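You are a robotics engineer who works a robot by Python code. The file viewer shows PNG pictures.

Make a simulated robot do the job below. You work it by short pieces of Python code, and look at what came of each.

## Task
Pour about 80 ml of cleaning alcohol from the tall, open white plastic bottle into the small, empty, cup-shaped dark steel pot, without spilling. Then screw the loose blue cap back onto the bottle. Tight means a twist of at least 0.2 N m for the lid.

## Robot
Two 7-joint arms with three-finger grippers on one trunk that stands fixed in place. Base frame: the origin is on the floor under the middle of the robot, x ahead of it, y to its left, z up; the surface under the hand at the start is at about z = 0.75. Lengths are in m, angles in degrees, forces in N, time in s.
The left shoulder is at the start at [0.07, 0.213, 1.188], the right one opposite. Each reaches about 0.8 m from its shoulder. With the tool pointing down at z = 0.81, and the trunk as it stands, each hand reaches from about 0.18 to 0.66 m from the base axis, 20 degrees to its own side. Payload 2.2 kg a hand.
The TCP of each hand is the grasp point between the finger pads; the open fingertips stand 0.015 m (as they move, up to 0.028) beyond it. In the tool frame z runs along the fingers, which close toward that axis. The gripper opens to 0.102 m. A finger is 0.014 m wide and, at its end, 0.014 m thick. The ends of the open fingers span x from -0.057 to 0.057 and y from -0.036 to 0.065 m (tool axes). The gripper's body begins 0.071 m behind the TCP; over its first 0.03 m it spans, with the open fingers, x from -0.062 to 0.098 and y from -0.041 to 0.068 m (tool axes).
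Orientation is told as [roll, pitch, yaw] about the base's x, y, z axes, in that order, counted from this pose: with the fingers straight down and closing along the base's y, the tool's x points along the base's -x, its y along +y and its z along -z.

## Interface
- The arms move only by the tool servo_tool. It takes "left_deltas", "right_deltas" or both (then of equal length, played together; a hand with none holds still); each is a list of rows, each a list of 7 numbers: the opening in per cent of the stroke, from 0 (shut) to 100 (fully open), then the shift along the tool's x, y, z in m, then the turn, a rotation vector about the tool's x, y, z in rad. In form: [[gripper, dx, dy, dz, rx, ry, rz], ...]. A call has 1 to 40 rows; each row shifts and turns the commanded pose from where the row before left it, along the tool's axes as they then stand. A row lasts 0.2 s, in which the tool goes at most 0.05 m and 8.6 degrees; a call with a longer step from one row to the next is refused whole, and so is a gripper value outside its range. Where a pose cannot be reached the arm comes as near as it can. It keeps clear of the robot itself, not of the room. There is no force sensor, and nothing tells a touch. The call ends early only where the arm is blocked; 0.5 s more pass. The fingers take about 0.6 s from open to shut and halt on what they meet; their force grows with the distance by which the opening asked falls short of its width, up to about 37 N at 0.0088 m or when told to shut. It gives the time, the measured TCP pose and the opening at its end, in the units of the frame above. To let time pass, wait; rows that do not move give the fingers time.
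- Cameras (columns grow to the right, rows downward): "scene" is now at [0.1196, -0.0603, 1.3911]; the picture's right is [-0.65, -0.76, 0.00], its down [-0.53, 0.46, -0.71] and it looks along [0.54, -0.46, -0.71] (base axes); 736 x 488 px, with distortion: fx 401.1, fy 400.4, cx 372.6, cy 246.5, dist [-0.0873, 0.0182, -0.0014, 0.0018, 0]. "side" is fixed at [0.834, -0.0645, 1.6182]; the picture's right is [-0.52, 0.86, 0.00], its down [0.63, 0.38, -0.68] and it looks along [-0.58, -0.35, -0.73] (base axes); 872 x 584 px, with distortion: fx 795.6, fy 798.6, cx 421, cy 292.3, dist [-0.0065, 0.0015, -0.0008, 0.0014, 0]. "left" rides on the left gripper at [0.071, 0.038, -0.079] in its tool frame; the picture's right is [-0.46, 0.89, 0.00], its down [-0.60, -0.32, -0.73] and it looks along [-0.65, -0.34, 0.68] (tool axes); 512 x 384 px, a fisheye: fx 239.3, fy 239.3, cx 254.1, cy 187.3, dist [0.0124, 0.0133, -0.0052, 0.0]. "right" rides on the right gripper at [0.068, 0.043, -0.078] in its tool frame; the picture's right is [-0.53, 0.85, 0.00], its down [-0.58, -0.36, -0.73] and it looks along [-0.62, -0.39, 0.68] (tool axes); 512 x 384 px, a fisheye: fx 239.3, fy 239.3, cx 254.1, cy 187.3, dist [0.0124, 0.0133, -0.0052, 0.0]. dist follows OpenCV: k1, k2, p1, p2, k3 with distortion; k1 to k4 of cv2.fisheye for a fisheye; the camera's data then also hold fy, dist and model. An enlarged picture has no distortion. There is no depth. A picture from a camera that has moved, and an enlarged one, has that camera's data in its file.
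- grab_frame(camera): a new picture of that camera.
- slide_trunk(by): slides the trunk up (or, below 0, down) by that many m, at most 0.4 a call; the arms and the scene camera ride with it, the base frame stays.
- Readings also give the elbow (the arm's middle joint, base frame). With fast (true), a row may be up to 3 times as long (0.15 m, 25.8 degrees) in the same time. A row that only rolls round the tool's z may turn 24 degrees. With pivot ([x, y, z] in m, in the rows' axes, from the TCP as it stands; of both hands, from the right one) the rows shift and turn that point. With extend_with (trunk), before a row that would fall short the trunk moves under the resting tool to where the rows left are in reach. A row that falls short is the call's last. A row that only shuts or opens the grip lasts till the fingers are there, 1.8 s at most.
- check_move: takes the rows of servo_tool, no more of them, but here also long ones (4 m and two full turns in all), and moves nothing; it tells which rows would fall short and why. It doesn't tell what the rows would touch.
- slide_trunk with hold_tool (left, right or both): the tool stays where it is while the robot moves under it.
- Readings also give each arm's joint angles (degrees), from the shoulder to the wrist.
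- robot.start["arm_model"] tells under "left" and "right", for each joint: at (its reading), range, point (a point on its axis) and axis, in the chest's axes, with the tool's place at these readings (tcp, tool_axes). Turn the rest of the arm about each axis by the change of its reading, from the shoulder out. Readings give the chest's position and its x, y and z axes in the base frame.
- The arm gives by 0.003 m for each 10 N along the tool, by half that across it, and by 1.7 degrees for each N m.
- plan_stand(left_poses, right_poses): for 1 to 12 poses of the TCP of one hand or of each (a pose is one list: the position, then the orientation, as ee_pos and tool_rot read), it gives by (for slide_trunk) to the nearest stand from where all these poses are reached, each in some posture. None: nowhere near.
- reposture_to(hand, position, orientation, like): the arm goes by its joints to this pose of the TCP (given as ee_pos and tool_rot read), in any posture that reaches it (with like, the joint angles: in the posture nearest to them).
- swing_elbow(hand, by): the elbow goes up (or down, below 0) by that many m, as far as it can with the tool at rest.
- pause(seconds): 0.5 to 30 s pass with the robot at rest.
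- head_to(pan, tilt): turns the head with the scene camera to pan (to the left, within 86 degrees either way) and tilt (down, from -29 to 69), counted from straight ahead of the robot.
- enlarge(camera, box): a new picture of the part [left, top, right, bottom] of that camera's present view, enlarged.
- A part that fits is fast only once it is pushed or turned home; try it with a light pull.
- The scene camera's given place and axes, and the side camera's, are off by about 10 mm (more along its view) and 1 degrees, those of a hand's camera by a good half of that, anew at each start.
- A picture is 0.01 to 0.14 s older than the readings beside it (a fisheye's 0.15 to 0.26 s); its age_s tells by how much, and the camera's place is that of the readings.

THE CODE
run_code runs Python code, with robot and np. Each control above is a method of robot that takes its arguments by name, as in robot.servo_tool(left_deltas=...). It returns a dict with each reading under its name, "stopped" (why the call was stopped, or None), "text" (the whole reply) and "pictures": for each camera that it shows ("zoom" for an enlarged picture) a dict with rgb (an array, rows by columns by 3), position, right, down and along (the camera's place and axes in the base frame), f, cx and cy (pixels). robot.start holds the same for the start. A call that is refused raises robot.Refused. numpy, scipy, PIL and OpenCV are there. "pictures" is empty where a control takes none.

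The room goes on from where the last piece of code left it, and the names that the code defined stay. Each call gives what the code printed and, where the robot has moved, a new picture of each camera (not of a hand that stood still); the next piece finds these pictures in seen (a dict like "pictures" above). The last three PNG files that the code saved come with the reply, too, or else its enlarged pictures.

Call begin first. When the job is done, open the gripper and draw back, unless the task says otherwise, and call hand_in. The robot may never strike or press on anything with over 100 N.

Request:
begin()

```text
The code runs in /workdir/runs/start0.
clock: 0.0
left_ee_pos: [0.4563, -0.0519, 1.1161]
left_tool_rot: [-0.1, 0.0, 0.1]
left_opening: 0.0999
left_joint angles: [93.8, 0.8, -66.8, 77.4, 88.6, -113.5, 77.2]
left_elbow: [0.3701, 0.1914, 1.2181]
right_ee_pos: [0.2607, -0.3973, 1.094]
right_tool_rot: [0.1, 0.0, -0.1]
right_opening: 0.0998
right_joint angles: [31.0, 132.7, -28.6, 131.3, 123.8, -74.3, 14.5]
right_elbow: [-0.0077, -0.4441, 1.3664]
trunk travel left (down, up): [-0.725, 0.215]
chest position: [-0.001, 0.0005, 1.1873]
chest axes: [[1.0, 0.0002, 0.0], [-0.0002, 1.0, 0.0], [0.0, 0.0, 1.0]]
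head pan, tilt: [-40.9, 44.9]
at 0 s; pictures: scene, right, left, side
```

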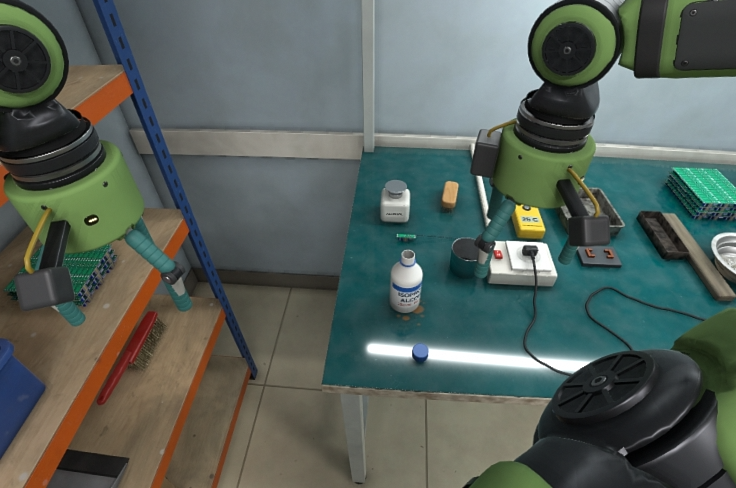

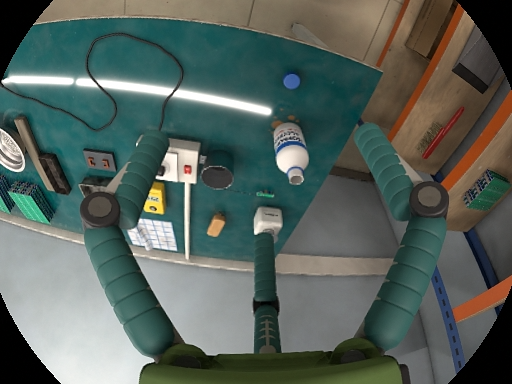

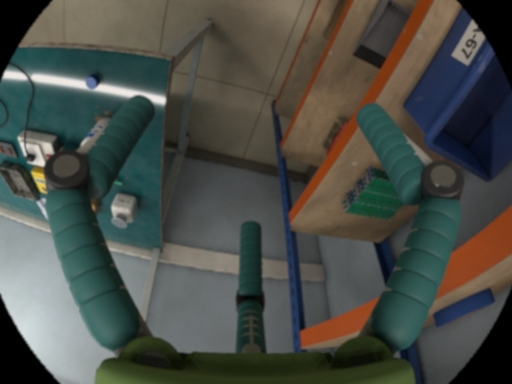

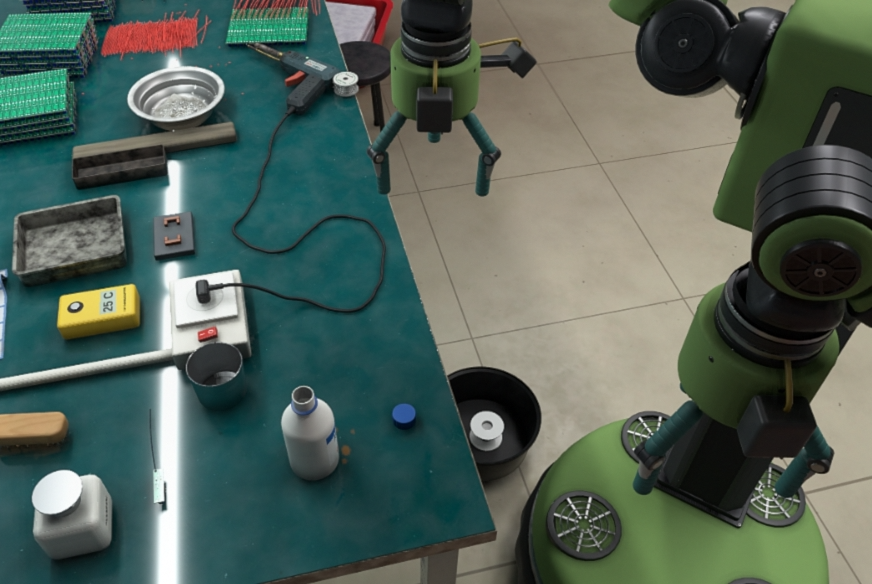

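```python
import json
s=robot.start
print(s.keys())
for k,v in s.items():
    if k not in('pictures','text'): print(k,v)
for c,p in s['pictures'].items():
    print(c,{k:v for k,v in p.items() if k!='rgb'})
r=robot.enlarge(camera='side',box=[160,310,460,510])
print(r['text'])
r2=robot.enlarge(camera='scene',box=[360,220,520,380])
```

```text
dict_keys(['stopped', 'text', 'clock', 'left_ee_pos', 'left_tool_rot', 'left_opening', 'left_joint angles', 'left_elbow', 'right_ee_pos', 'right_tool_rot', 'right_opening', 'right_joint angles', 'right_elbow', 'trunk travel left (down, up)', 'chest position', 'chest axes', 'head pan, tilt', 'pictures', 'arm_model'])
stopped None
clock 0.0
left_ee_pos [0.4563, -0.0519, 1.1161]
left_tool_rot [-0.1, 0.0, 0.1]
left_opening 0.0999
left_joint angles [93.8, 0.8, -66.8, 77.4, 88.6, -113.5, 77.2]
left_elbow [0.3701, 0.1914, 1.2181]
right_ee_pos [0.2607, -0.3973, 1.094]
right_tool_rot [0.1, 0.0, -0.1]
right_opening 0.0998
right_joint angles [31.0, 132.7, -28.6, 131.3, 123.8, -74.3, 14.5]
right_elbow [-0.0077, -0.4441, 1.3664]
trunk travel left (down, up) [-0.725, 0.215]
chest position [-0.001, 0.0005, 1.1873]
chest axes [[1.0, 0.0002, 0.0], [-0.0002, 1.0, 0.0], [0.0, 0.0, 1.0]]
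head pan, tilt [-40.9, 44.9]
arm_model {'left': {'at': [93.76, 0.76, -66.81, 77.37, 88.62, -113.49, 77.19], 'range': [[-66.0, 170.0], [-23.0, 147.0], [-147.0, 147.0], [2.0, 144.0], [-164.0, 164.0], [-115.0, 115.0], [-172.0, 172.0]], 'point': [[0.07, 0.1462, 0.0], [0.07, 0.2133, 0.0], [0.1603, 0.2145, 0.0059], [0.3705, 0.1909, 0.0311], [0.4168, 0.1174, 0.066], [0.4556, -0.0519, 0.1414], [0.4556, -0.0518, 0.0864]], 'axis': [[0.0, -1.0, 0.0], [-0.0657, 0.0, 0.9978], [-0.9978, -0.0133, -0.0656], [0.0656, -0.3937, -0.9169], [-0.2049, 0.894, -0.3985], [-0.9747, -0.2234, 0.0], [0.0, -0.0001, 1.0]], 'slides': [False, False, False, False, False, False, False], 'tcp': [0.4556, -0.0518, -0.0721], 'tool_axes': [[-1.0, -0.0018, 0.0], [-0.0018, 1.0, 0.0001], [0.0, 0.0001, -1.0]]}, 'right': {'at': [31.03, 132.66, -28.63, 131.32, 123.79, -74.3, 14.53], 'range': [[-66.0, 170.0], [-23.0, 147.0], [-147.0, 147.0], [2.0, 144.0], [-164.0, 164.0], [-115.0, 115.0], [-172.0, 172.0]], 'point': [[0.07, -0.1462, 0.0], [0.07, -0.2133, 0.0], [0.0384, -0.2798, 0.0525], [-0.0085, -0.4444, 0.1795], [0.0847, -0.4449, 0.1708], [0.2611, -0.3992, 0.1196], [0.2611, -0.3992, 0.0646]], 'axis': [[0.0, -1.0, 0.0], [-0.8569, 0.0, -0.5154], [-0.3493, -0.7354, 0.5807], [0.078, 0.5948, 0.8001], [0.9319, 0.2416, -0.2704], [0.2509, -0.968, 0.0], [0.0002, 0.0, -1.0]], 'slides': [False, False, False, False, False, False, False], 'tcp': [0.2611, -0.3992, -0.0939], 'tool_axes': [[-1.0, -0.0001, -0.0002], [-0.0001, 1.0, 0.0], [0.0002, 0.0, -1.0]]}}
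scene {'position': array([ 0.1196, -0.0603,  1.3911]), 'right': array([-0.6549, -0.7557,  0.    ]), 'down': array([-0.5331,  0.462 , -0.7088]), 'along': array([ 0.5357, -0.4642, -0.7054]), 'f': 401.1, 'cx': 372.6, 'cy': 246.5, 'fy': 400.4, 'dist': array([-0.0873,  0.0182, -0.0014,  0.0018,  0.    ]), 'model': 'radial', 'age_s': 0.04}
right {'position': array([ 0.1946, -0.3548,  1.1726]), 'right': array([5.344e-01, 8.453e-01, 2.000e-04]), 'down': array([ 0.5759, -0.3643,  0.7319]), 'along': array([ 0.6187, -0.3911, -0.6814]), 'f': 239.3, 'cx': 254.1, 'cy': 187.3, 'fy': 239.3, 'dist': array([ 0.0124,  0.0133, -0.0052,  0.    ]), 'model': 'fisheye', 'age_s': 0.217}
left {'position': array([ 0.3839, -0.0142,  1.1939]), 'right': array([0.4639, 0.8859, 0.002 ]), 'down': array([ 0.6033, -0.3175,  0.7317]), 'along': array([ 0.6488, -0.3382, -0.6817]), 'f': 239.3, 'cx': 254.1, 'cy': 187.3, 'fy': 239.3, 'dist': array([ 0.0124,  0.0133, -0.0052,  0.    ]), 'model': 'fisheye', 'age_s': 0.244}
side {'position': array([ 0.834 , -0.0645,  1.6182]), 'right': array([-0.5155,  0.8569,  0.    ]), 'down': array([ 0.6274,  0.3774, -0.6812]), 'along': array([-0.5837, -0.3511, -0.7321]), 'f': 795.6, 'cx': 421.0, 'cy': 292.3, 'fy': 798.6, 'dist': array([-0.0065,  0.0015, -0.0008,  0.0014,  0.    ]), 'model': 'radial', 'age_s': 0.043}
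2.90 times; it has an f, cx and cy of its own
at 0 s; pictures: 002_zoom.png, 003_zoom.png
```

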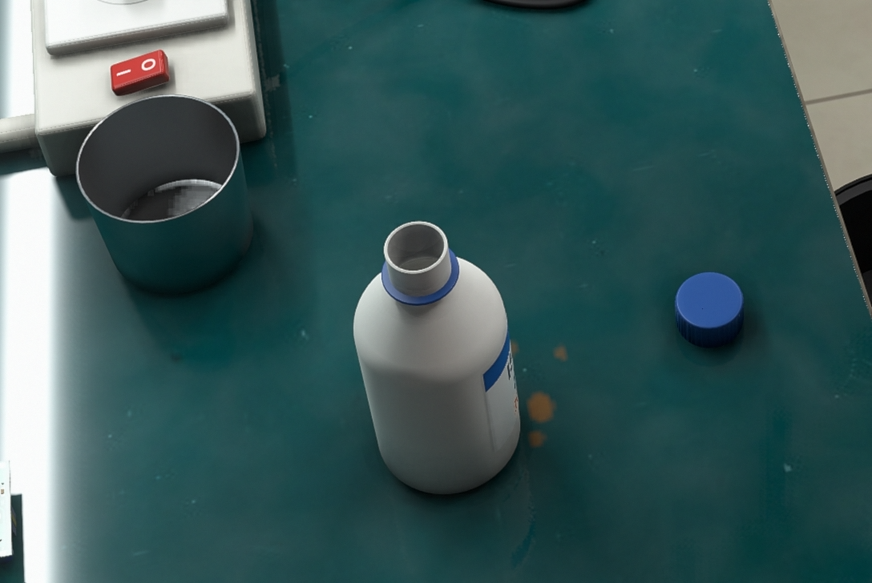

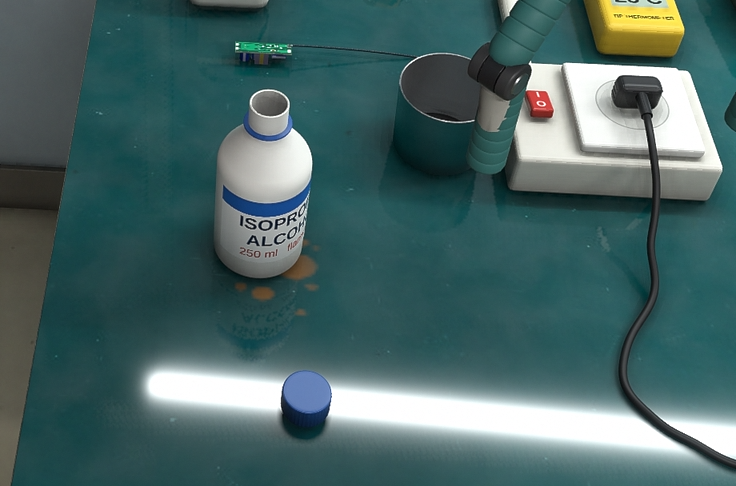

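```python
import cv2, numpy as np
from PIL import Image, ImageDraw
from scipy.spatial.transform import Rotation as Rot
from scipy.optimize import least_squares
np.set_printoptions(precision=4,suppress=True)
def camR(p): return np.array([p['right'],p['down'],p['along']],float)
def Kmat(p): return np.array([[p['f'],0,p['cx']],[0,p.get('fy',p['f']),p['cy']],[0,0,1.]])
def ray(p,u,v):
    K=Kmat(p); pt=np.array([[[u,v]]],float)
    if p.get('model')=='fisheye': n=cv2.fisheye.undistortPoints(pt,K,np.array(p['dist'],float))[0,0]
    elif p.get('dist') is not None: n=cv2.undistortPoints(pt,K,np.array(p['dist'],float))[0,0]
    else: n=np.array([(u-K[0,2])/K[0,0],(v-K[1,2])/K[1,1]])
    d=camR(p).T@np.array([n[0],n[1],1]); return np.array(p['position'],float),d/np.linalg.norm(d)
def proj(p,X):
    X=np.atleast_2d(np.array(X,float)); c=(X-p['position'])@camR(p).T; K=Kmat(p)
    if p.get('model')=='fisheye':
        r=np.hypot(c[:,0],c[:,1]); th=np.arctan2(r,c[:,2]); k=p['dist']
        td=th*(1+k[0]*th**2+k[1]*th**4+k[2]*th**6+k[3]*th**8)
        return np.c_[K[0,0]*td*c[:,0]/r+K[0,2],K[1,1]*td*c[:,1]/r+K[1,2]]
    d=np.array(p['dist'],float) if p.get('dist') is not None else np.zeros(5)
    return cv2.projectPoints(c,np.zeros(3),np.zeros(3),K,d)[0][:,0]
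def onz(p,u,v,z):
    o,d=ray(p,u,v); return o+d*(z-o[2])/d[2]
def tri(obs):
    A=np.zeros((3,3));b=np.zeros(3);rs=[]
    for p,u,v in obs:
        o,d=ray(p,u,v); M=np.eye(3)-np.outer(d,d); A+=M;b+=M@o; rs.append((M,o))
    X=np.linalg.solve(A,b); return X,[round(float(np.linalg.norm(M@(X-o))),4) for M,o in rs]
zs=r['pictures']['zoom']; zc=r2['pictures']['zoom']
print({k:v for k,v in zs.items() if k!='rgb'}); print({k:v for k,v in zc.items() if k!='rgb'})
r3=robot.enlarge(camera='right',box=[180,60,340,210]); zr=r3['pictures']['zoom']
print({k:v for k,v in zr.items() if k!='rgb'},zr['rgb'].shape)
print('mouth',tri([(zs,416,246),(zc,269,103)]))
print('cap top',tri([(zs,709,300),(zc,306.5,390)]))
print('pot top',tri([(zs,159,158),(zc,443,87)]))
```

```text
{'position': array([ 0.834 , -0.0645,  1.6182]), 'right': array([-0.5155,  0.8569,  0.    ]), 'down': array([ 0.6274,  0.3774, -0.6812]), 'along': array([-0.5837, -0.3511, -0.7321]), 'f': 2305.8, 'cx': 758.8, 'cy': -49.1, 'age_s': 0.043}
{'position': array([ 0.1196, -0.0603,  1.3911]), 'right': array([-0.6549, -0.7557,  0.    ]), 'down': array([-0.5331,  0.462 , -0.7088]), 'along': array([ 0.5357, -0.4642, -0.7054]), 'f': 1193.9, 'cx': 163.3, 'cy': 79.4, 'age_s': 0.04}
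{'position': array([ 0.1946, -0.3548,  1.1726]), 'right': array([0.5344, 0.8453, 0.0002]), 'down': array([ 0.5759, -0.3643,  0.7319]), 'along': array([ 0.6187, -0.3911, -0.6814]), 'f': 667.5, 'cx': 235.4, 'cy': 427.5, 'age_s': 0.217} (512, 512, 3)
mouth (array([ 0.4532, -0.4421,  0.88  ]), [0.009, 0.009])
cap top (array([ 0.3458, -0.3774,  0.7597]), [0.0078, 0.0078])
pot top (array([ 0.4355, -0.6052,  0.8029]), [0.0121, 0.0121])
at 0 s; pictures: 004_zoom.png
```

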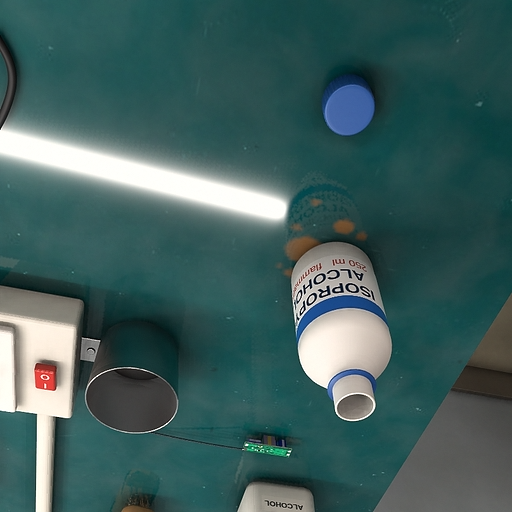

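```python
R0=np.array([[-1,0,0],[0,1,0],[0,0,-1.]]).T
def rpy2R(a): return Rot.from_euler('xyz',a,degrees=True).as_matrix()@R0
def R2rpy(R): return Rot.from_matrix(R@R0.T).as_euler('xyz',degrees=True)
state={'last':robot.start}
def upd(r):
    if 'right_ee_pos' in r: state['last']=r
    if r.get('stopped'): print('STOPPED:',r['stopped'])
    return r
def pose(h): 
    r=state['last']; return np.array(r[h+'_ee_pos'],float),rpy2R(r[h+'_tool_rot'])
def show(h=None):
    r=state['last']
    for hh in ([h] if h else ['left','right']):
        print(hh,r[hh+'_ee_pos'],r[hh+'_tool_rot'],'open',r[hh+'_opening'],'q',r[hh+'_joint angles'],'elb',r[hh+'_elbow'])
    print('t',r['clock'],'chest',r['chest position'])
P0=robot.start['pictures']
for n,(u,v) in dict(corner=(495,533),edge=(370,150),edge2=(200,584)).items(): print(n,onz(P0['side'],u,v,0.745))
for n,(u,v) in dict(corner=(323,385),edge=(540,398),back=(363,148)).items(): print(n,onz(P0['scene'],u,v,0.745))
# shelf corners
print('shelf mid corner',tri([(P0['scene'],187,215),(P0['left'],291,215)]))
rr=upd(robot.head_to(pan=10,tilt=35)); print(rr['text'])
Image.fromarray(rr['pictures']['scene']['rgb']).save('a.png') if rr['pictures'] else None
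```

```text
corner [ 0.4221 -0.2112  0.745 ]
edge [-0.1131 -0.7413  0.745 ]
edge2 [ 0.6471 -0.4663  0.745 ]
corner [ 0.4115 -0.2007  0.745 ]
edge [ 0.151  -0.4606  0.745 ]
back [ 0.9521 -0.7427  0.745 ]
shelf mid corner (array([ 1.0307, -0.2076,  0.7165]), [0.0074, 0.0074])
clock: 1.6
left_ee_pos: [0.4563, -0.052, 1.1161]
left_tool_rot: [-0.1, 0.0, 0.1]
left_opening: 0.0999
left_joint angles: [93.8, 0.8, -66.8, 77.4, 88.6, -113.5, 77.2]
left_elbow: [0.3708, 0.1915, 1.2195]
right_ee_pos: [0.2606, -0.3974, 1.094]
right_tool_rot: [0.1, 0.0, -0.1]
right_opening: 0.0998
right_joint angles: [31.0, 132.7, -28.6, 131.3, 123.8, -74.3, 14.5]
right_elbow: [-0.0075, -0.4433, 1.3693]
trunk travel left (down, up): [-0.725, 0.215]
chest position: [-0.001, 0.0005, 1.1873]
chest axes: [[1.0, 0.0, 0.0], [0.0, 1.0, 0.0], [0.0, 0.0, 1.0]]
head pan, tilt: [10.0, 35.0]
at 2 s; pictures: scene, side
```

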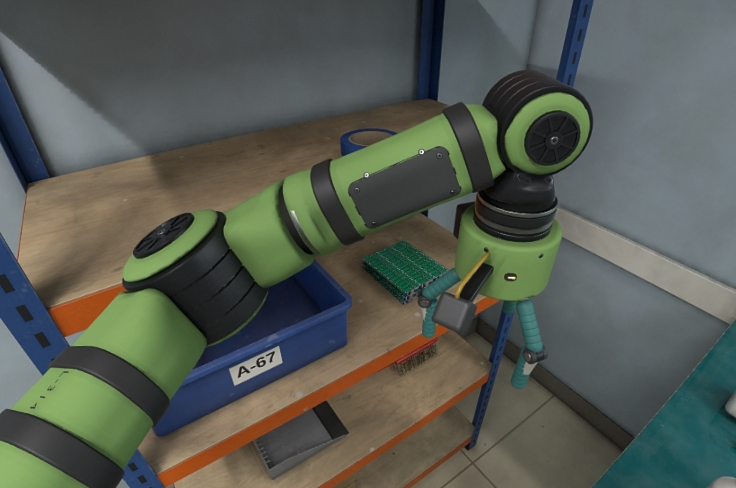

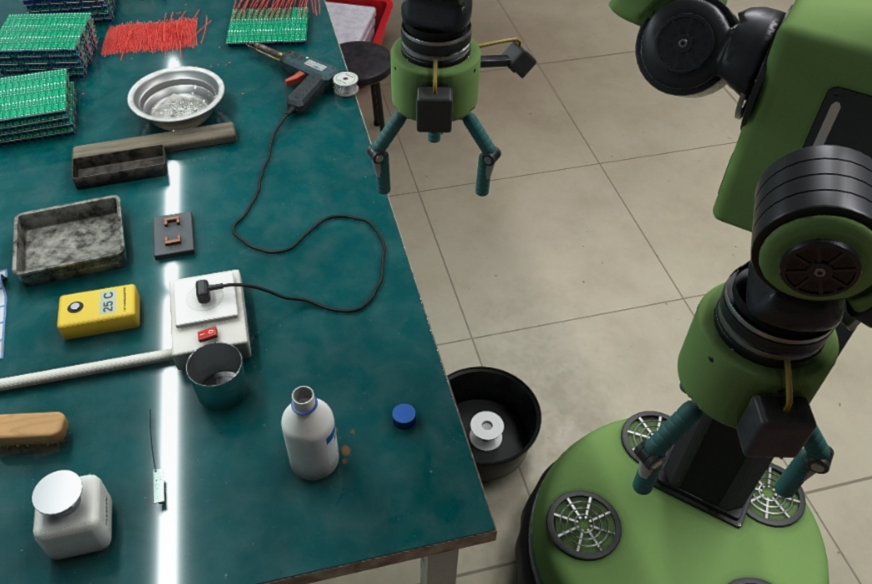

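```python
grip={'left':100,'right':100}
def rows_between(p0,Ra,p1,Rb,g,step=0.03,ang=6.5,nmin=1,ease=False):
    rv=Rot.from_matrix(Ra.T@Rb).as_rotvec()
    n=int(max(nmin,np.ceil(np.linalg.norm(p1-p0)/step),np.ceil(np.degrees(np.linalg.norm(rv))/ang)))
    s=np.linspace(0,1,n+1)
    if ease:
        n=int(np.ceil(n*1.57)); s=(1-np.cos(np.pi*np.linspace(0,1,n+1)))/2
    rows=[]
    for i in range(n):
        Ri=Ra@Rot.from_rotvec(rv*s[i]).as_matrix(); ds=s[i+1]-s[i]
        rows.append([g]+list(Ri.T@((p1-p0)*ds))+list(rv*ds))
    return [[float(x) for x in r] for r in rows]
def run_rows(h,rows):
    r=None
    for i in range(0,len(rows),40):
        r=upd(robot.servo_tool(**{h+'_deltas':rows[i:i+40]}))
        if r.get('stopped'): break
    return r
def move(h,p=None,R=None,g=None,**k):
    p0,Ra=pose(h)
    if g is not None: grip[h]=g
    p=p0 if p is None else np.array(p,float); R=Ra if R is None else R
    r=run_rows(h,rows_between(p0,Ra,p,R,grip[h],**k))
    p1,Rb=pose(h); e=np.linalg.norm(p1-p); ea=np.degrees(Rot.from_matrix(Rb.T@R).magnitude())
    if e>0.002 or ea>1: print('  pose err',p1-p,round(ea,2))
    return r
def check(h,wps):
    p0,Ra=pose(h); rows=[]
    for p,R in wps:
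        rows+=rows_between(p0,Ra,np.array(p,float),R,grip[h],step=10,ang=400); p0,Ra=np.array(p,float),R
    print(robot.check_move(**{h+'_deltas':rows})['text'])
views=[]
def snap(cam):
    r=robot.grab_frame(camera=cam); p=r['pictures'][cam]; p=dict(p); p['pose']=pose(cam) if cam in('left','right') else None
    return p
rr=upd(robot.head_to(pan=-50,tilt=50))
views.append(snap('right'))
check('right',[([0.33,-0.45,1.0],rpy2R([0,0,0])),([0.33,-0.52,1.0],rpy2R([0,0,30])),([0.42,-0.40,1.0],rpy2R([0,0,-40]))])
r=move('right',[0.33,-0.45,1.0],rpy2R([0,0,0])); print(r['text'])
views.append(snap('right'))
```

```text
every row is in reach
  pose err [ 0.003  -0.0003 -0.0008] 0.17
clock: 4.8
left_ee_pos: [0.4562, -0.0517, 1.1162]
left_tool_rot: [-0.1, 0.0, 0.1]
left_opening: 0.0999
left_joint angles: [93.8, 0.8, -66.8, 77.4, 88.6, -113.5, 77.2]
left_elbow: [0.3708, 0.1915, 1.2195]
right_ee_pos: [0.333, -0.4503, 0.9992]
right_tool_rot: [0.1, 0.1, -0.1]
right_opening: 0.0998
right_joint angles: [10.7, 115.2, -25.0, 116.3, 107.8, -68.3, 14.9]
right_elbow: [0.0748, -0.4939, 1.308]
right joints allow a turn about the tool's z of: [180.0, -190.0]
trunk travel left (down, up): [-0.725, 0.215]
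chest position: [-0.0012, 0.0006, 1.1873]
chest axes: [[1.0, 0.0, 0.0002], [0.0, 1.0, -0.0001], [-0.0002, 0.0001, 1.0]]
head pan, tilt: [-50.0, 50.0]
at 5 s; pictures: scene, right, side
```

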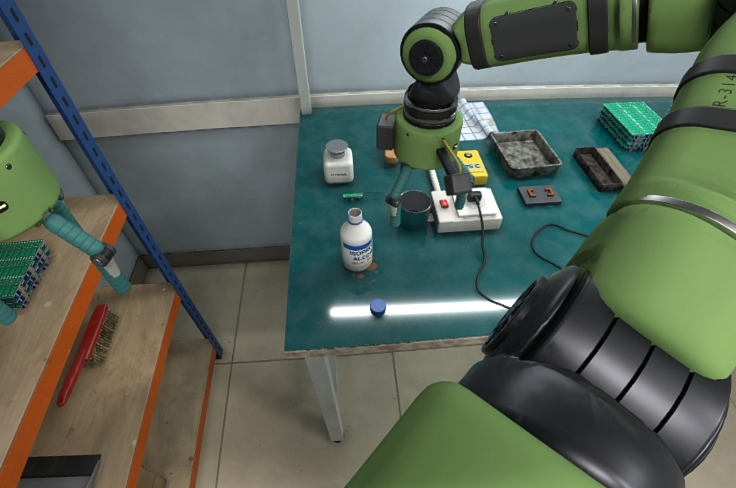

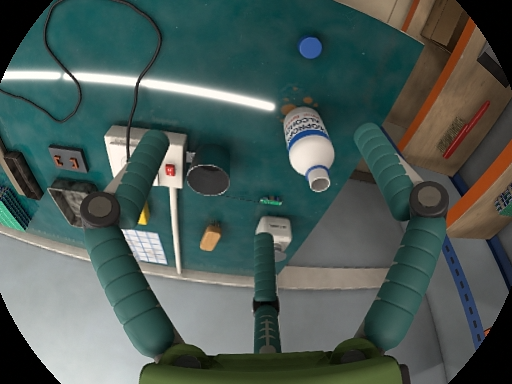

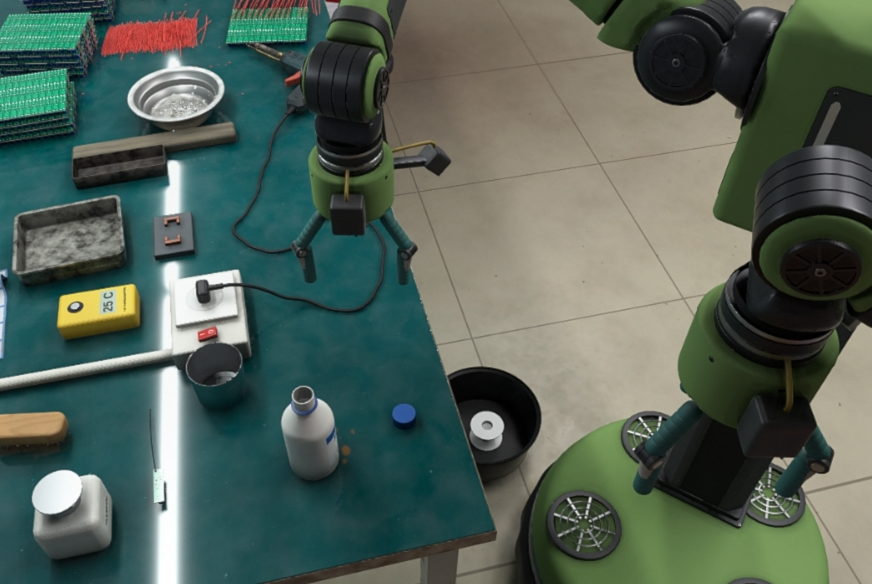

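```python
OBJ={'cap':np.array([0.346,-0.377,0.76]),'mouth':np.array([0.453,-0.442,0.88]),'pot':np.array([0.4355,-0.605,0.80])}
def zoom_at(cam,X,half,p=None):
    p=p or snap(cam)
    u,v=proj(p,X)[0]; H,W=p['rgb'].shape[:2]
    box=[int(max(0,u-half)),int(max(0,v-half)),int(min(W,u+half)),int(min(H,v+half))]
    if box[2]-box[0]<half or box[3]-box[1]<half: return None
    z=dict(robot.enlarge(camera=cam,box=box)['pictures']['zoom']); z['cam']=cam
    z['pose']=pose(cam) if cam in('left','right') else None
    return z
def fullview(cam='right'):
    p=snap(cam); p['z']={k:zoom_at(cam,X,45,p) for k,X in OBJ.items()}; return p
views=[fullview()]
def mosaic(ims,fn,n=3,sz=400):
    ims=[cv2.resize(i,(sz,int(sz*i.shape[0]/i.shape[1])),interpolation=cv2.INTER_AREA) if i is not None else np.zeros((sz,sz,3),np.uint8) for i in ims]
    h=max(i.shape[0] for i in ims); rows=(len(ims)+n-1)//n
    M=np.zeros((rows*h,n*sz,3),np.uint8)
    for k,i in enumerate(ims): M[(k//n)*h:(k//n)*h+i.shape[0],(k%n)*sz:(k%n+1)*sz]=i
    Image.fromarray(M).save(fn)
wps=[([0.38,-0.56,0.99],rpy2R([0,0,60])),([0.46,-0.52,1.0],rpy2R([0,0,130])),([0.42,-0.40,1.0],rpy2R([0,0,-50]))]
check('right',wps[:2]); 
for p,R in wps[:2]:
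    move('right',p,R); show('right'); views.append(fullview())
mosaic([ (v['z'][k]['rgb'] if v['z'][k] else None) for v in views for k in OBJ],'a.png')
```

```text
every row is in reach
  pose err [-0.0018  0.      0.001 ] 0.22
right [0.3782, -0.56, 0.991] [0.0, -0.1, 60.2] open 0.0998 q [-6.8, 99.7, -1.5, 85.5, 100.5, -82.5, -65.0] elb [0.1058, -0.511, 1.2366]
t 7.4 chest [0.0001, 0.0003, 1.1888]
  pose err [ 0.0022 -0.0007  0.0009] 0.52
right [0.4622, -0.5207, 1.0009] [0.5, 0.1, 129.9] open 0.0998 q [-44.9, 117.0, 25.2, 73.8, 114.9, -74.9, -133.5] elb [0.1908, -0.4781, 1.2772]
t 10.1 chest [0.0002, 0.0004, 1.1888]
at 10 s; pictures: scene, right, side, a.png
```

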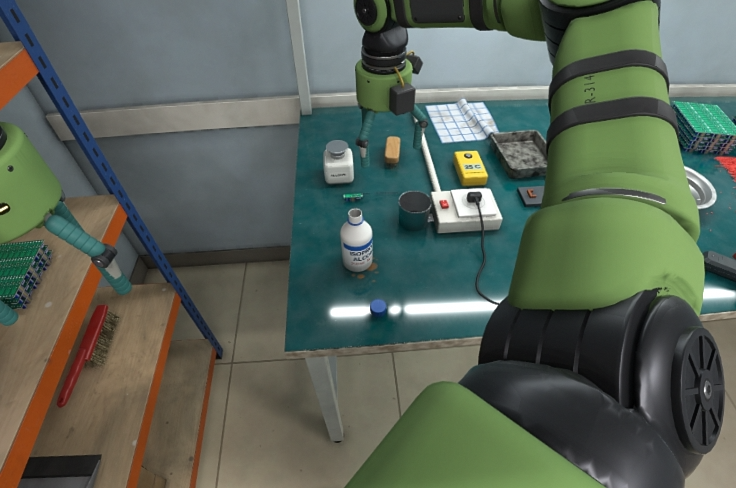

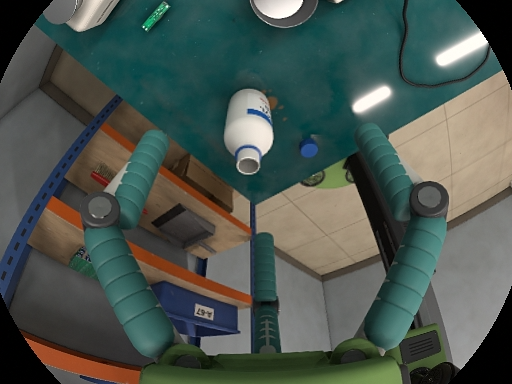

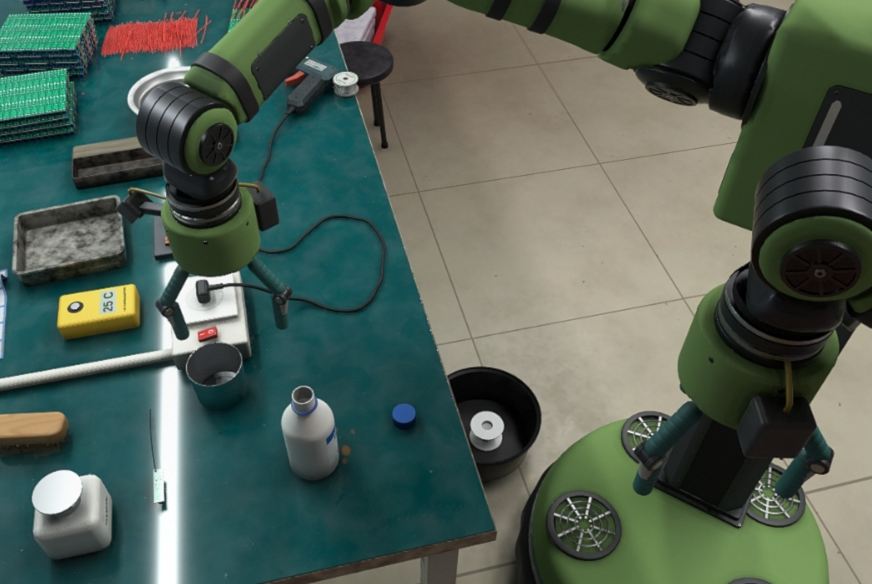

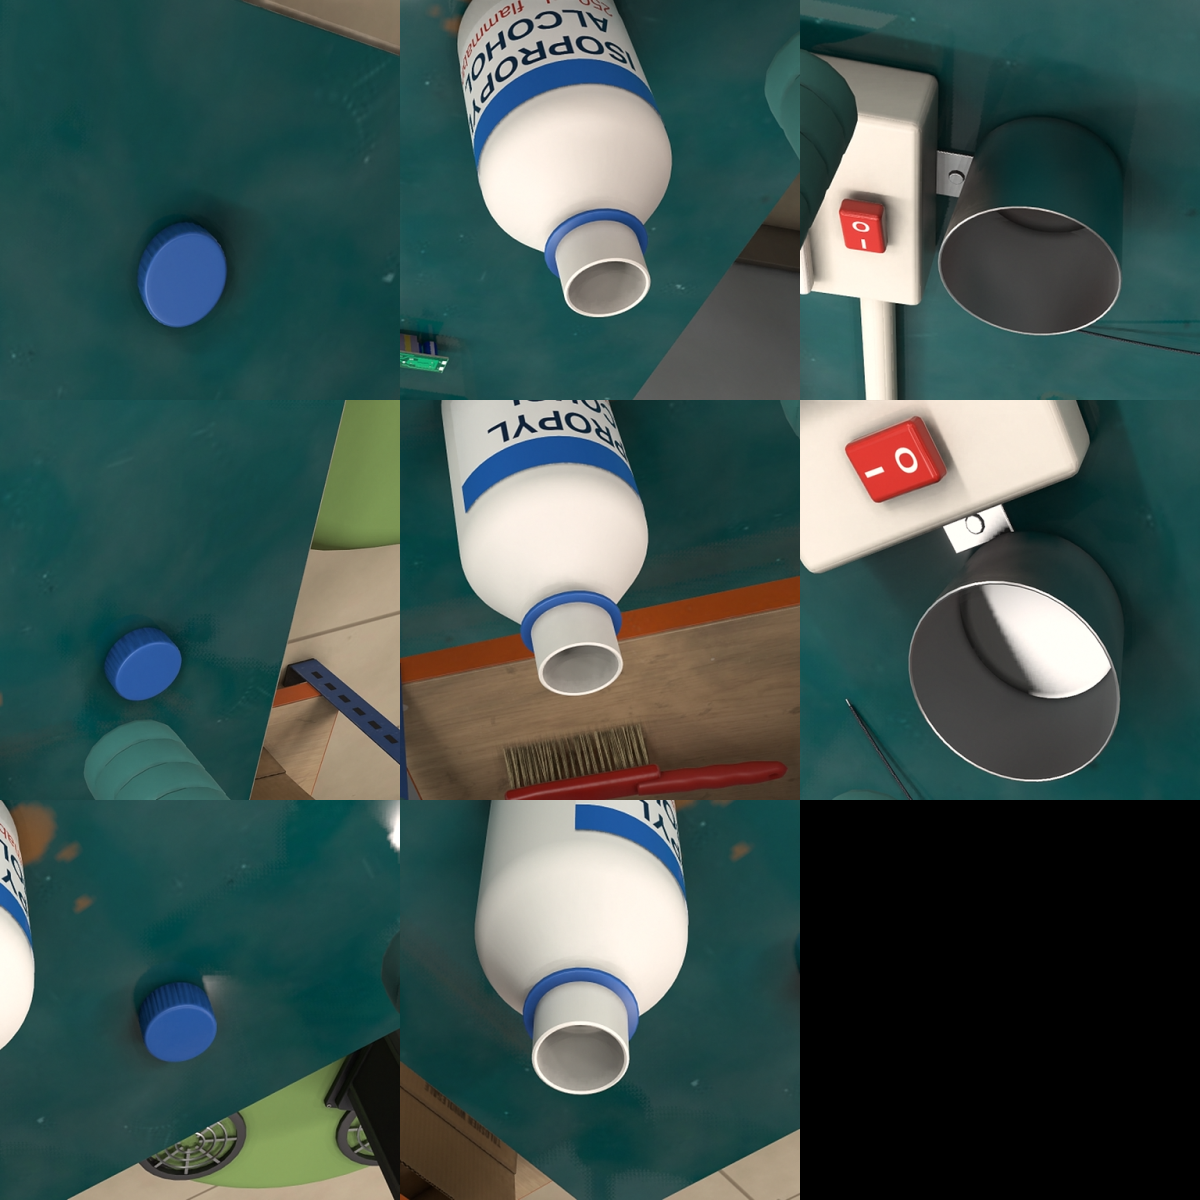

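```python
def Rtool(z,x):
    z=np.array(z,float); z/=np.linalg.norm(z); x=np.array(x,float); x=x-z*(x@z); x/=np.linalg.norm(x); return np.c_[x,np.cross(z,x),z]
wps=[([0.44,-0.50,1.0],rpy2R([0,0,40])),([0.46,-0.44,1.0],rpy2R([0,0,-60])),([0.36,-0.46,0.98],rpy2R([20,20,-20])),([0.33,-0.50,0.92],rpy2R([0,-25,10]))]
check('right',wps)
for p,R in wps:
    move('right',p,R); show('right'); views.append(fullview())
mosaic([ (v['z'][k]['rgb'] if v['z'][k] else None) for v in views[3:] for k in OBJ],'a.png')
```

```text
every row is in reach
  pose err [-0.0031  0.0001 -0.0026] 0.3
right [0.4369, -0.4999, 0.9974] [-0.2, -0.1, 40.2] open 0.0998 q [-31.8, 117.5, 10.7, 85.4, 116.7, -69.5, -39.3] elb [0.173, -0.4781, 1.2972]
t 13.5 chest [-0.0001, 0.0003, 1.1884]
  pose err [ 0.0018 -0.0012  0.0013] 0.3
right [0.4618, -0.4412, 1.0013] [0.2, 0.1, -60.2] open 0.0998 q [-34.5, 132.5, 4.9, 89.4, 130.9, -59.3, 63.3] elb [0.2087, -0.4336, 1.3385]
t 17.4 chest [0.0003, 0.0009, 1.1854]
  pose err [-0.0004  0.0019 -0.0008] 0.38
right [0.3596, -0.4581, 0.9792] [19.8, 20.2, -19.8] open 0.0998 q [-28.5, 107.6, 6.3, 82.9, 133.7, -84.8, 12.7] elb [0.1406, -0.5004, 1.2564]
t 19.6 chest [0.0004, 0.0011, 1.1854]
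  pose err [-0.0002 -0.0008  0.0025] 0.22
right [0.3298, -0.5008, 0.9225] [0.0, -25.1, 9.8] open 0.0998 q [23.6, 117.9, -64.1, 116.3, 111.1, -22.1, -17.3] elb [0.0349, -0.4933, 1.3028]
t 22.0 chest [-0.0002, 0.0003, 1.1883]
at 22 s; pictures: scene, right, side, a.png
```

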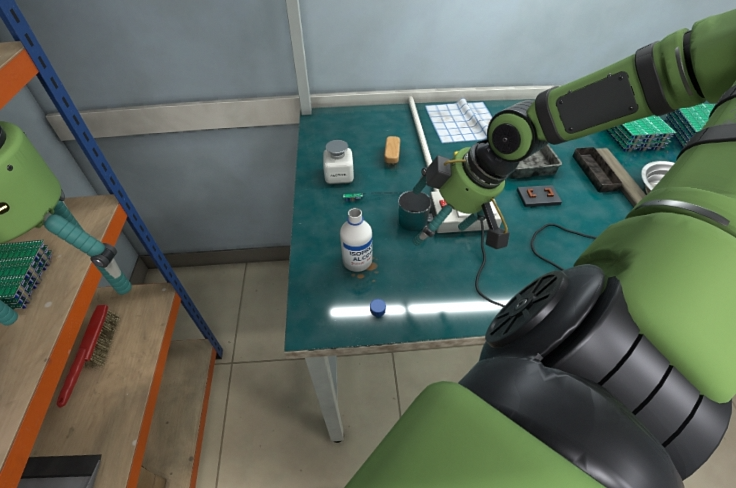

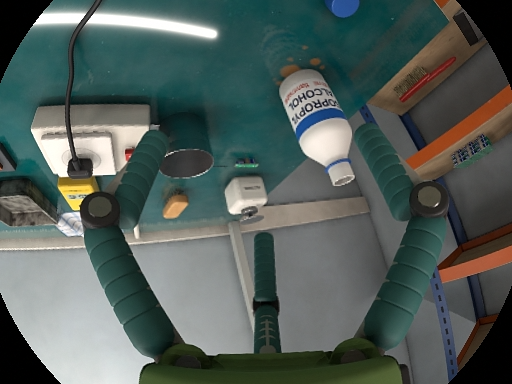

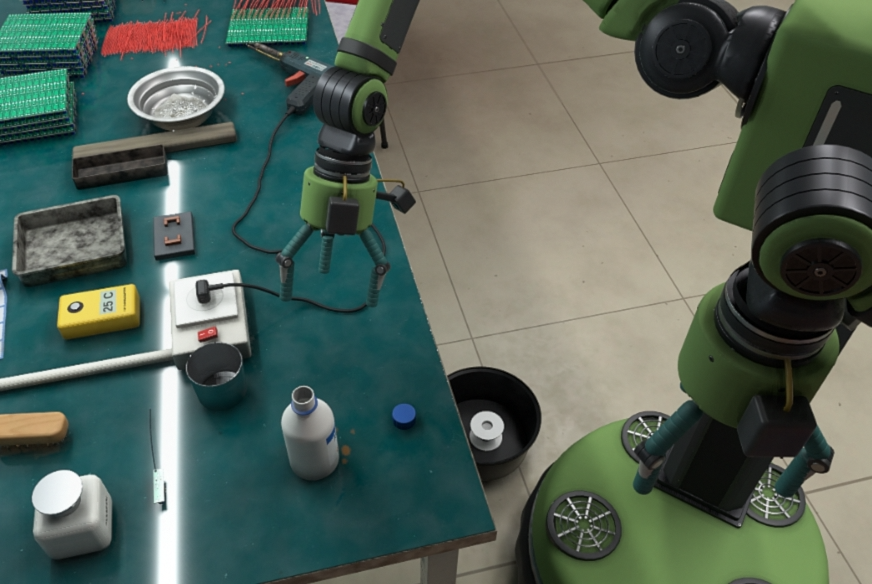

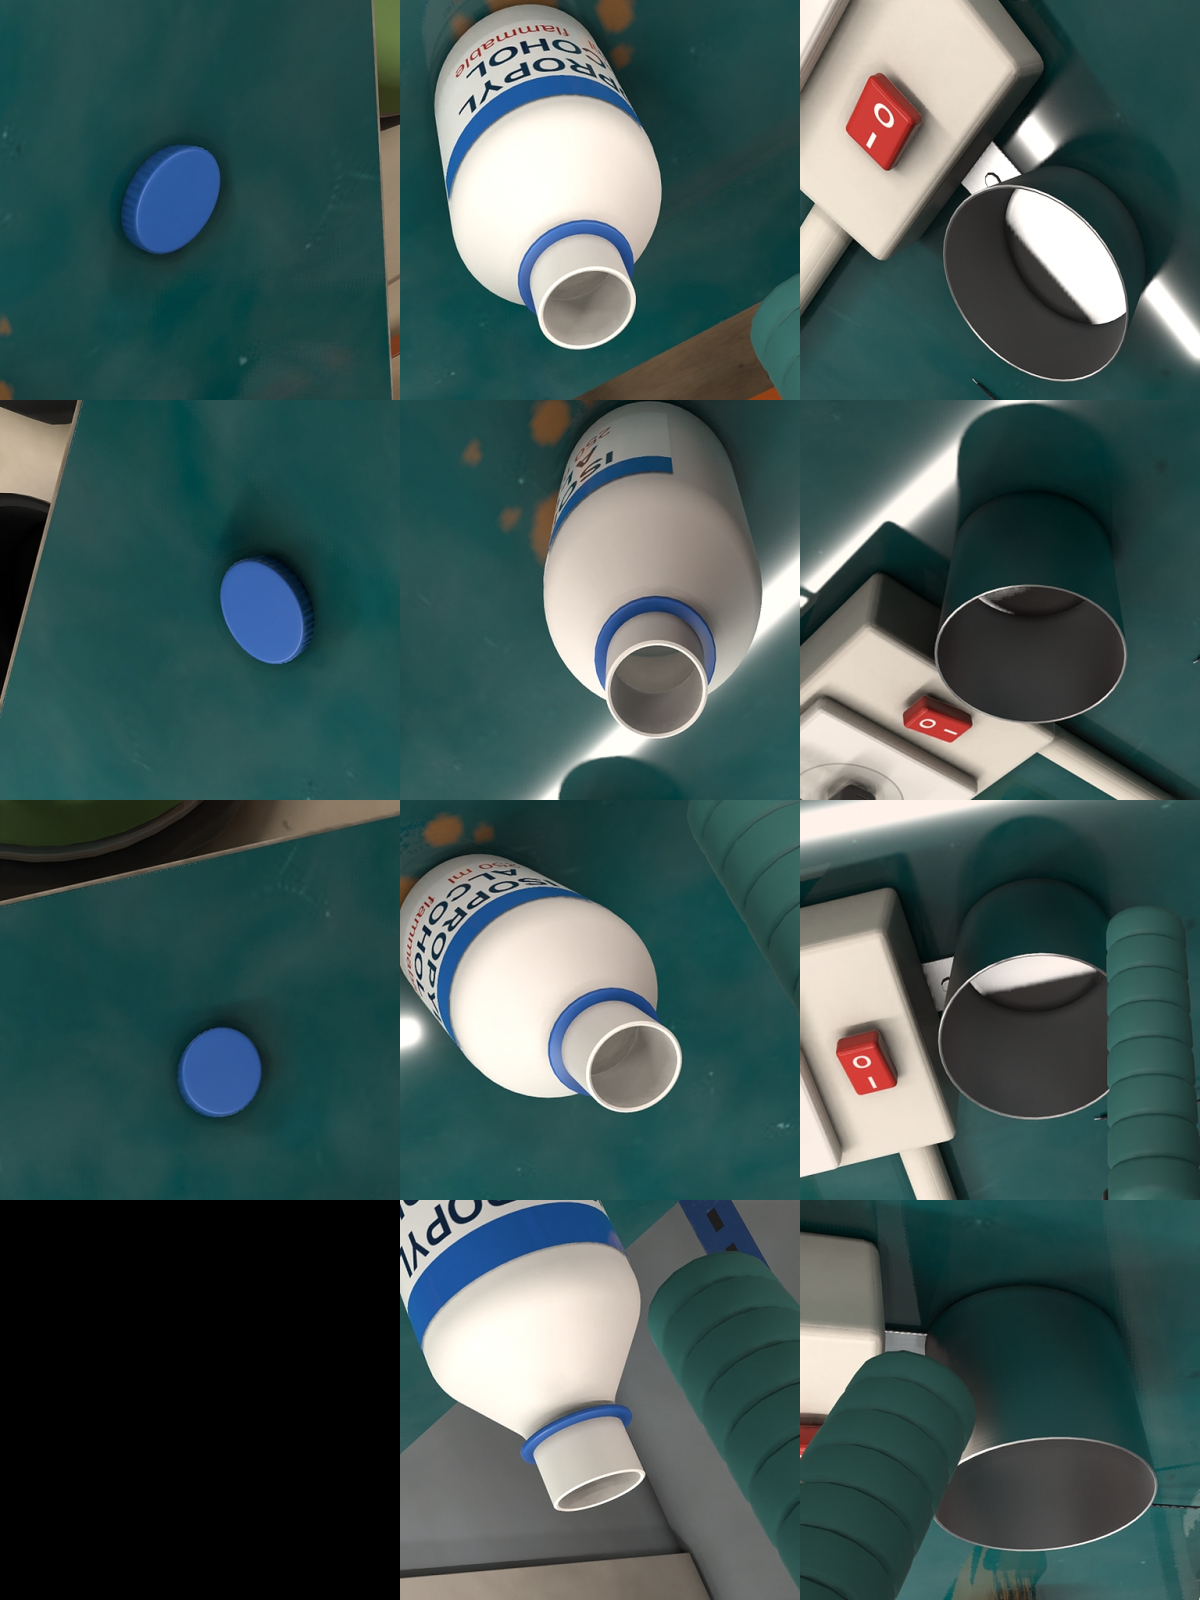

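```python
cen=[{'cap':(185,277),'mouth':(208,288),'pot':(230,270)},{'cap':(149,272),'mouth':(180,269),'pot':(215,281)},{'cap':(181,235),'mouth':(180,257)},
{'cap':(177,198),'mouth':(187,308),'pot':(236,282)},{'cap':(262,211),'mouth':(257,289),'pot':(231,254)},{'cap':(221,272),'mouth':(234,268),'pot':(229,236)},{'mouth':(199,290),'pot':(245,294)}]
for v in views:
    p,R=v['pose']; print(R.T@(v['position']-p), R.T@v['along'], R.T@v['right'], [ (z['rgb'].shape[:2],z['f']) for z in v['z'].values() if z])
def corr(p,x):
    # x: rotvec (camera axes) and shift (camera axes)
    q=dict(p); C=camR(p); C2=Rot.from_rotvec(x[:3]).as_matrix()@C
    q['right'],q['down'],q['along']=C2; q['position']=p['position']+C.T@x[3:6]; return q
keys=['cap','mouth','pot']
def res(x):
    o=[]
    for v,c in zip(views,cen):
        for k,uv in c.items():
            z=v['z'][k]; s=z['rgb'].shape[1]/400
            o+=list((proj(corr(z,x[:6]),x[6+3*keys.index(k):9+3*keys.index(k)])[0]-np.array(uv)*s))
    return np.r_[o,x[:3]/0.01*2,x[3:6]/0.006*2]
x0=np.r_[np.zeros(6),np.concatenate([OBJ[k] for k in keys])]
sol=least_squares(res,x0); print(sol.x[:6],sol.x[6:].reshape(3,3)); print(np.round(sol.fun,1))
```

```text
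[ 0.0663  0.0432 -0.0784] [-0.6202 -0.3905  0.6804] [-0.5325  0.8464  0.0001] [((512, 512), 938.3), ((512, 512), 1222.5), ((512, 512), 1251.0)]
[ 0.068   0.0413 -0.0788] [-0.6187 -0.3888  0.6826] [-0.5331  0.846  -0.0014] [((512, 512), 851.3), ((512, 512), 1247.8), ((512, 512), 1003.7)]
[ 0.0683  0.042  -0.0772] [-0.6176 -0.3905  0.6826] [-0.5344  0.8452  0.0001] [((512, 512), 1211.8), ((512, 512), 1298.2)]
[ 0.0674  0.0439 -0.0808] [-0.6184 -0.3898  0.6823] [-0.5345  0.8452 -0.0016] [((512, 512), 781.6), ((512, 512), 1103.6), ((512, 512), 759.5)]
[ 0.0697  0.0431 -0.0782] [-0.6195 -0.3886  0.6821] [-0.5319  0.8467 -0.0009] [((512, 512), 825.8), ((512, 512), 1086.2), ((512, 512), 1307.0)]
[ 0.0677  0.0444 -0.0805] [-0.6183 -0.3899  0.6824] [-0.5338  0.8456 -0.0004] [((512, 512), 1047.3), ((512, 512), 1186.4), ((512, 512), 1211.8)]
[ 0.0679  0.0437 -0.0782] [-0.6193 -0.3895  0.6817] [-0.533   0.8461 -0.0008] [((512, 512), 1133.4), ((512, 512), 1146.9)]
[ 0.0044 -0.0079  0.0066 -0.005  -0.0055 -0.0048] [[ 0.3553 -0.3843  0.7749]
 [ 0.4611 -0.4438  0.894 ]
 [ 0.442  -0.6076  0.817 ]]
[ 1.8 -3.5 -0.  -5.5 -6.9 -6.7  0.4  3.6  0.1  3.1  2.2  1.2 -1.1 -1.
  2.5 -1.5 -1.2 -2.9 -2.3 -0.9 -1.8  8.3 -0.1  2.5  0.9 -3.7 -2.1  2.9
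  2.6  1.8  1.   0.7  1.5  1.6 -1.1  5.8  1.5 -2.9  0.9 -1.6  1.3 -1.7
 -1.8 -1.6]
at 22 s; pictures: none, as the robot has not moved
```

```python
from scipy.ndimage import map_coordinates, gaussian_filter
def circ(c,r,n=72,ax=None):
    t=np.linspace(0,2*np.pi,n,endpoint=False)
    if ax is None: e1,e2=np.array([1.,0,0]),np.array([0,1.,0])
    else:
        ax=np.array(ax,float)/np.linalg.norm(ax); e1=np.cross(ax,[0.3,0.5,0.1]); e1/=np.linalg.norm(e1); e2=np.cross(ax,e1)
    return np.array(c)+r*(np.outer(np.cos(t),e1)+np.outer(np.sin(t),e2))
def ridge(img,uv,w=12,sig=1.2,mode='ridge',thr=4,d=4):
    g=gaussian_filter(img.astype(float).mean(2) if img.ndim==3 else img.astype(float),sig)
    t=np.roll(uv,-1,0)-np.roll(uv,1,0); nrm=np.c_[t[:,1],-t[:,0]]; nrm/=np.linalg.norm(nrm,axis=1)[:,None]
    if ((uv-uv.mean(0))*nrm).sum()<0: nrm=-nrm
    s=np.arange(-w,w+.01,0.25); out=[]
    for a,nn in zip(uv,nrm):
        def S(o): P=a+np.outer(s+o,nn); return map_coordinates(g,[P[:,1],P[:,0]],order=1,mode='nearest')
        if mode=='ridge': f=np.minimum(S(0)-S(d),S(0)-S(-d))
        elif mode=='out': f=S(-1)-S(1)
        elif mode=='in': f=S(1)-S(-1)
        else: f=abs(S(1)-S(-1))
        i=f.argmax()
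        if f[i]>thr and 0<i<len(s)-1: out.append(a+s[i]*nn)
    return np.array(out).reshape(-1,2)
def circ_res(p,pts,c,r):
    # signed pixel distance from pts to the projected horizontal circle
    uv=proj(p,circ(c,r,240)); D=((pts[:,None]-uv[None])**2).sum(2); i=D.argmin(1)
    t=uv[(i+1)%240]-uv[i-1]; t/=np.linalg.norm(t,axis=1)[:,None]; e=pts-uv[i]
    return e[:,0]*t[:,1]-e[:,1]*t[:,0]
x=np.r_[sol.x[:6],sol.x[9:12],0.0115,sol.x[12:15],0.031]
capx=sol.x[6:9].copy()
for it,w in enumerate([14,8,5]):
    data=[]
    for v in views:
        for k,o in (('mouth',6),('pot',10)):
            z=v['z'][k]
            if z is None: continue
            uv=proj(corr(z,x[:6]),circ(x[o:o+3],x[o+3])); pts=ridge(z['rgb'],uv,w=w,d=5)
            if len(pts)>5: data.append((z,o,pts))
    def res2(y):
        o=[circ_res(corr(z,y[:6]),pts,y[o:o+3],y[o+3]) for z,o,pts in data]
        for v,c in zip(views,cen):
            if 'cap' in c: o.append(2*(proj(corr(v['z']['cap'],y[:6]),y[14:17])[0]-np.array(c['cap'])*1.28))
        return np.concatenate(o)
    s2=least_squares(res2,np.r_[x,capx],loss='soft_l1',x_scale=0.001); x=s2.x[:14]; capx=s2.x[14:]
    print(x,capx,np.median(abs(s2.fun)))
ims=[]
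for z,o,pts in data:
    im=z['rgb'].copy()
    for a in proj(corr(z,x[:6]),circ(x[o:o+3],x[o+3])): cv2.circle(im,tuple(np.round(a).astype(int)),1,(255,0,0),-1)
    ims.append(im); print(o,len(pts),np.median(abs(circ_res(corr(z,x[:6]),pts,x[o:o+3],x[o+3]))).round(2),end='; ')
mosaic(ims,'a.png',n=4,sz=380)
```

```text
[ 0.0037 -0.0097 -0.0023 -0.0057 -0.0065 -0.0058  0.461  -0.4437  0.8929
  0.0113  0.4428 -0.6073  0.8163  0.0336] [ 0.3548 -0.3821  0.7717] 1.412845760578319
[ 0.0035 -0.0097 -0.004  -0.0057 -0.0064 -0.0058  0.4611 -0.4438  0.8931
  0.0113  0.4427 -0.607   0.817   0.0338] [ 0.355  -0.382   0.7719] 1.3894091456506295
[ 0.0073 -0.0094 -0.0044 -0.0057 -0.0076 -0.0058  0.4611 -0.4436  0.8926
  0.0113  0.4425 -0.6071  0.8171  0.0339] [ 0.355  -0.3824  0.7728] 1.1308839534183264
6 25 3.08; 10 40 3.07; 6 72 0.48; 10 57 0.62; 6 72 0.97; 6 72 2.21; 10 29 2.94; 6 64 1.3; 10 59 0.76; 6 72 0.37; 10 45 1.11; 6 72 1.41; 10 63 2.77;
at 22 s; pictures: a.png
```

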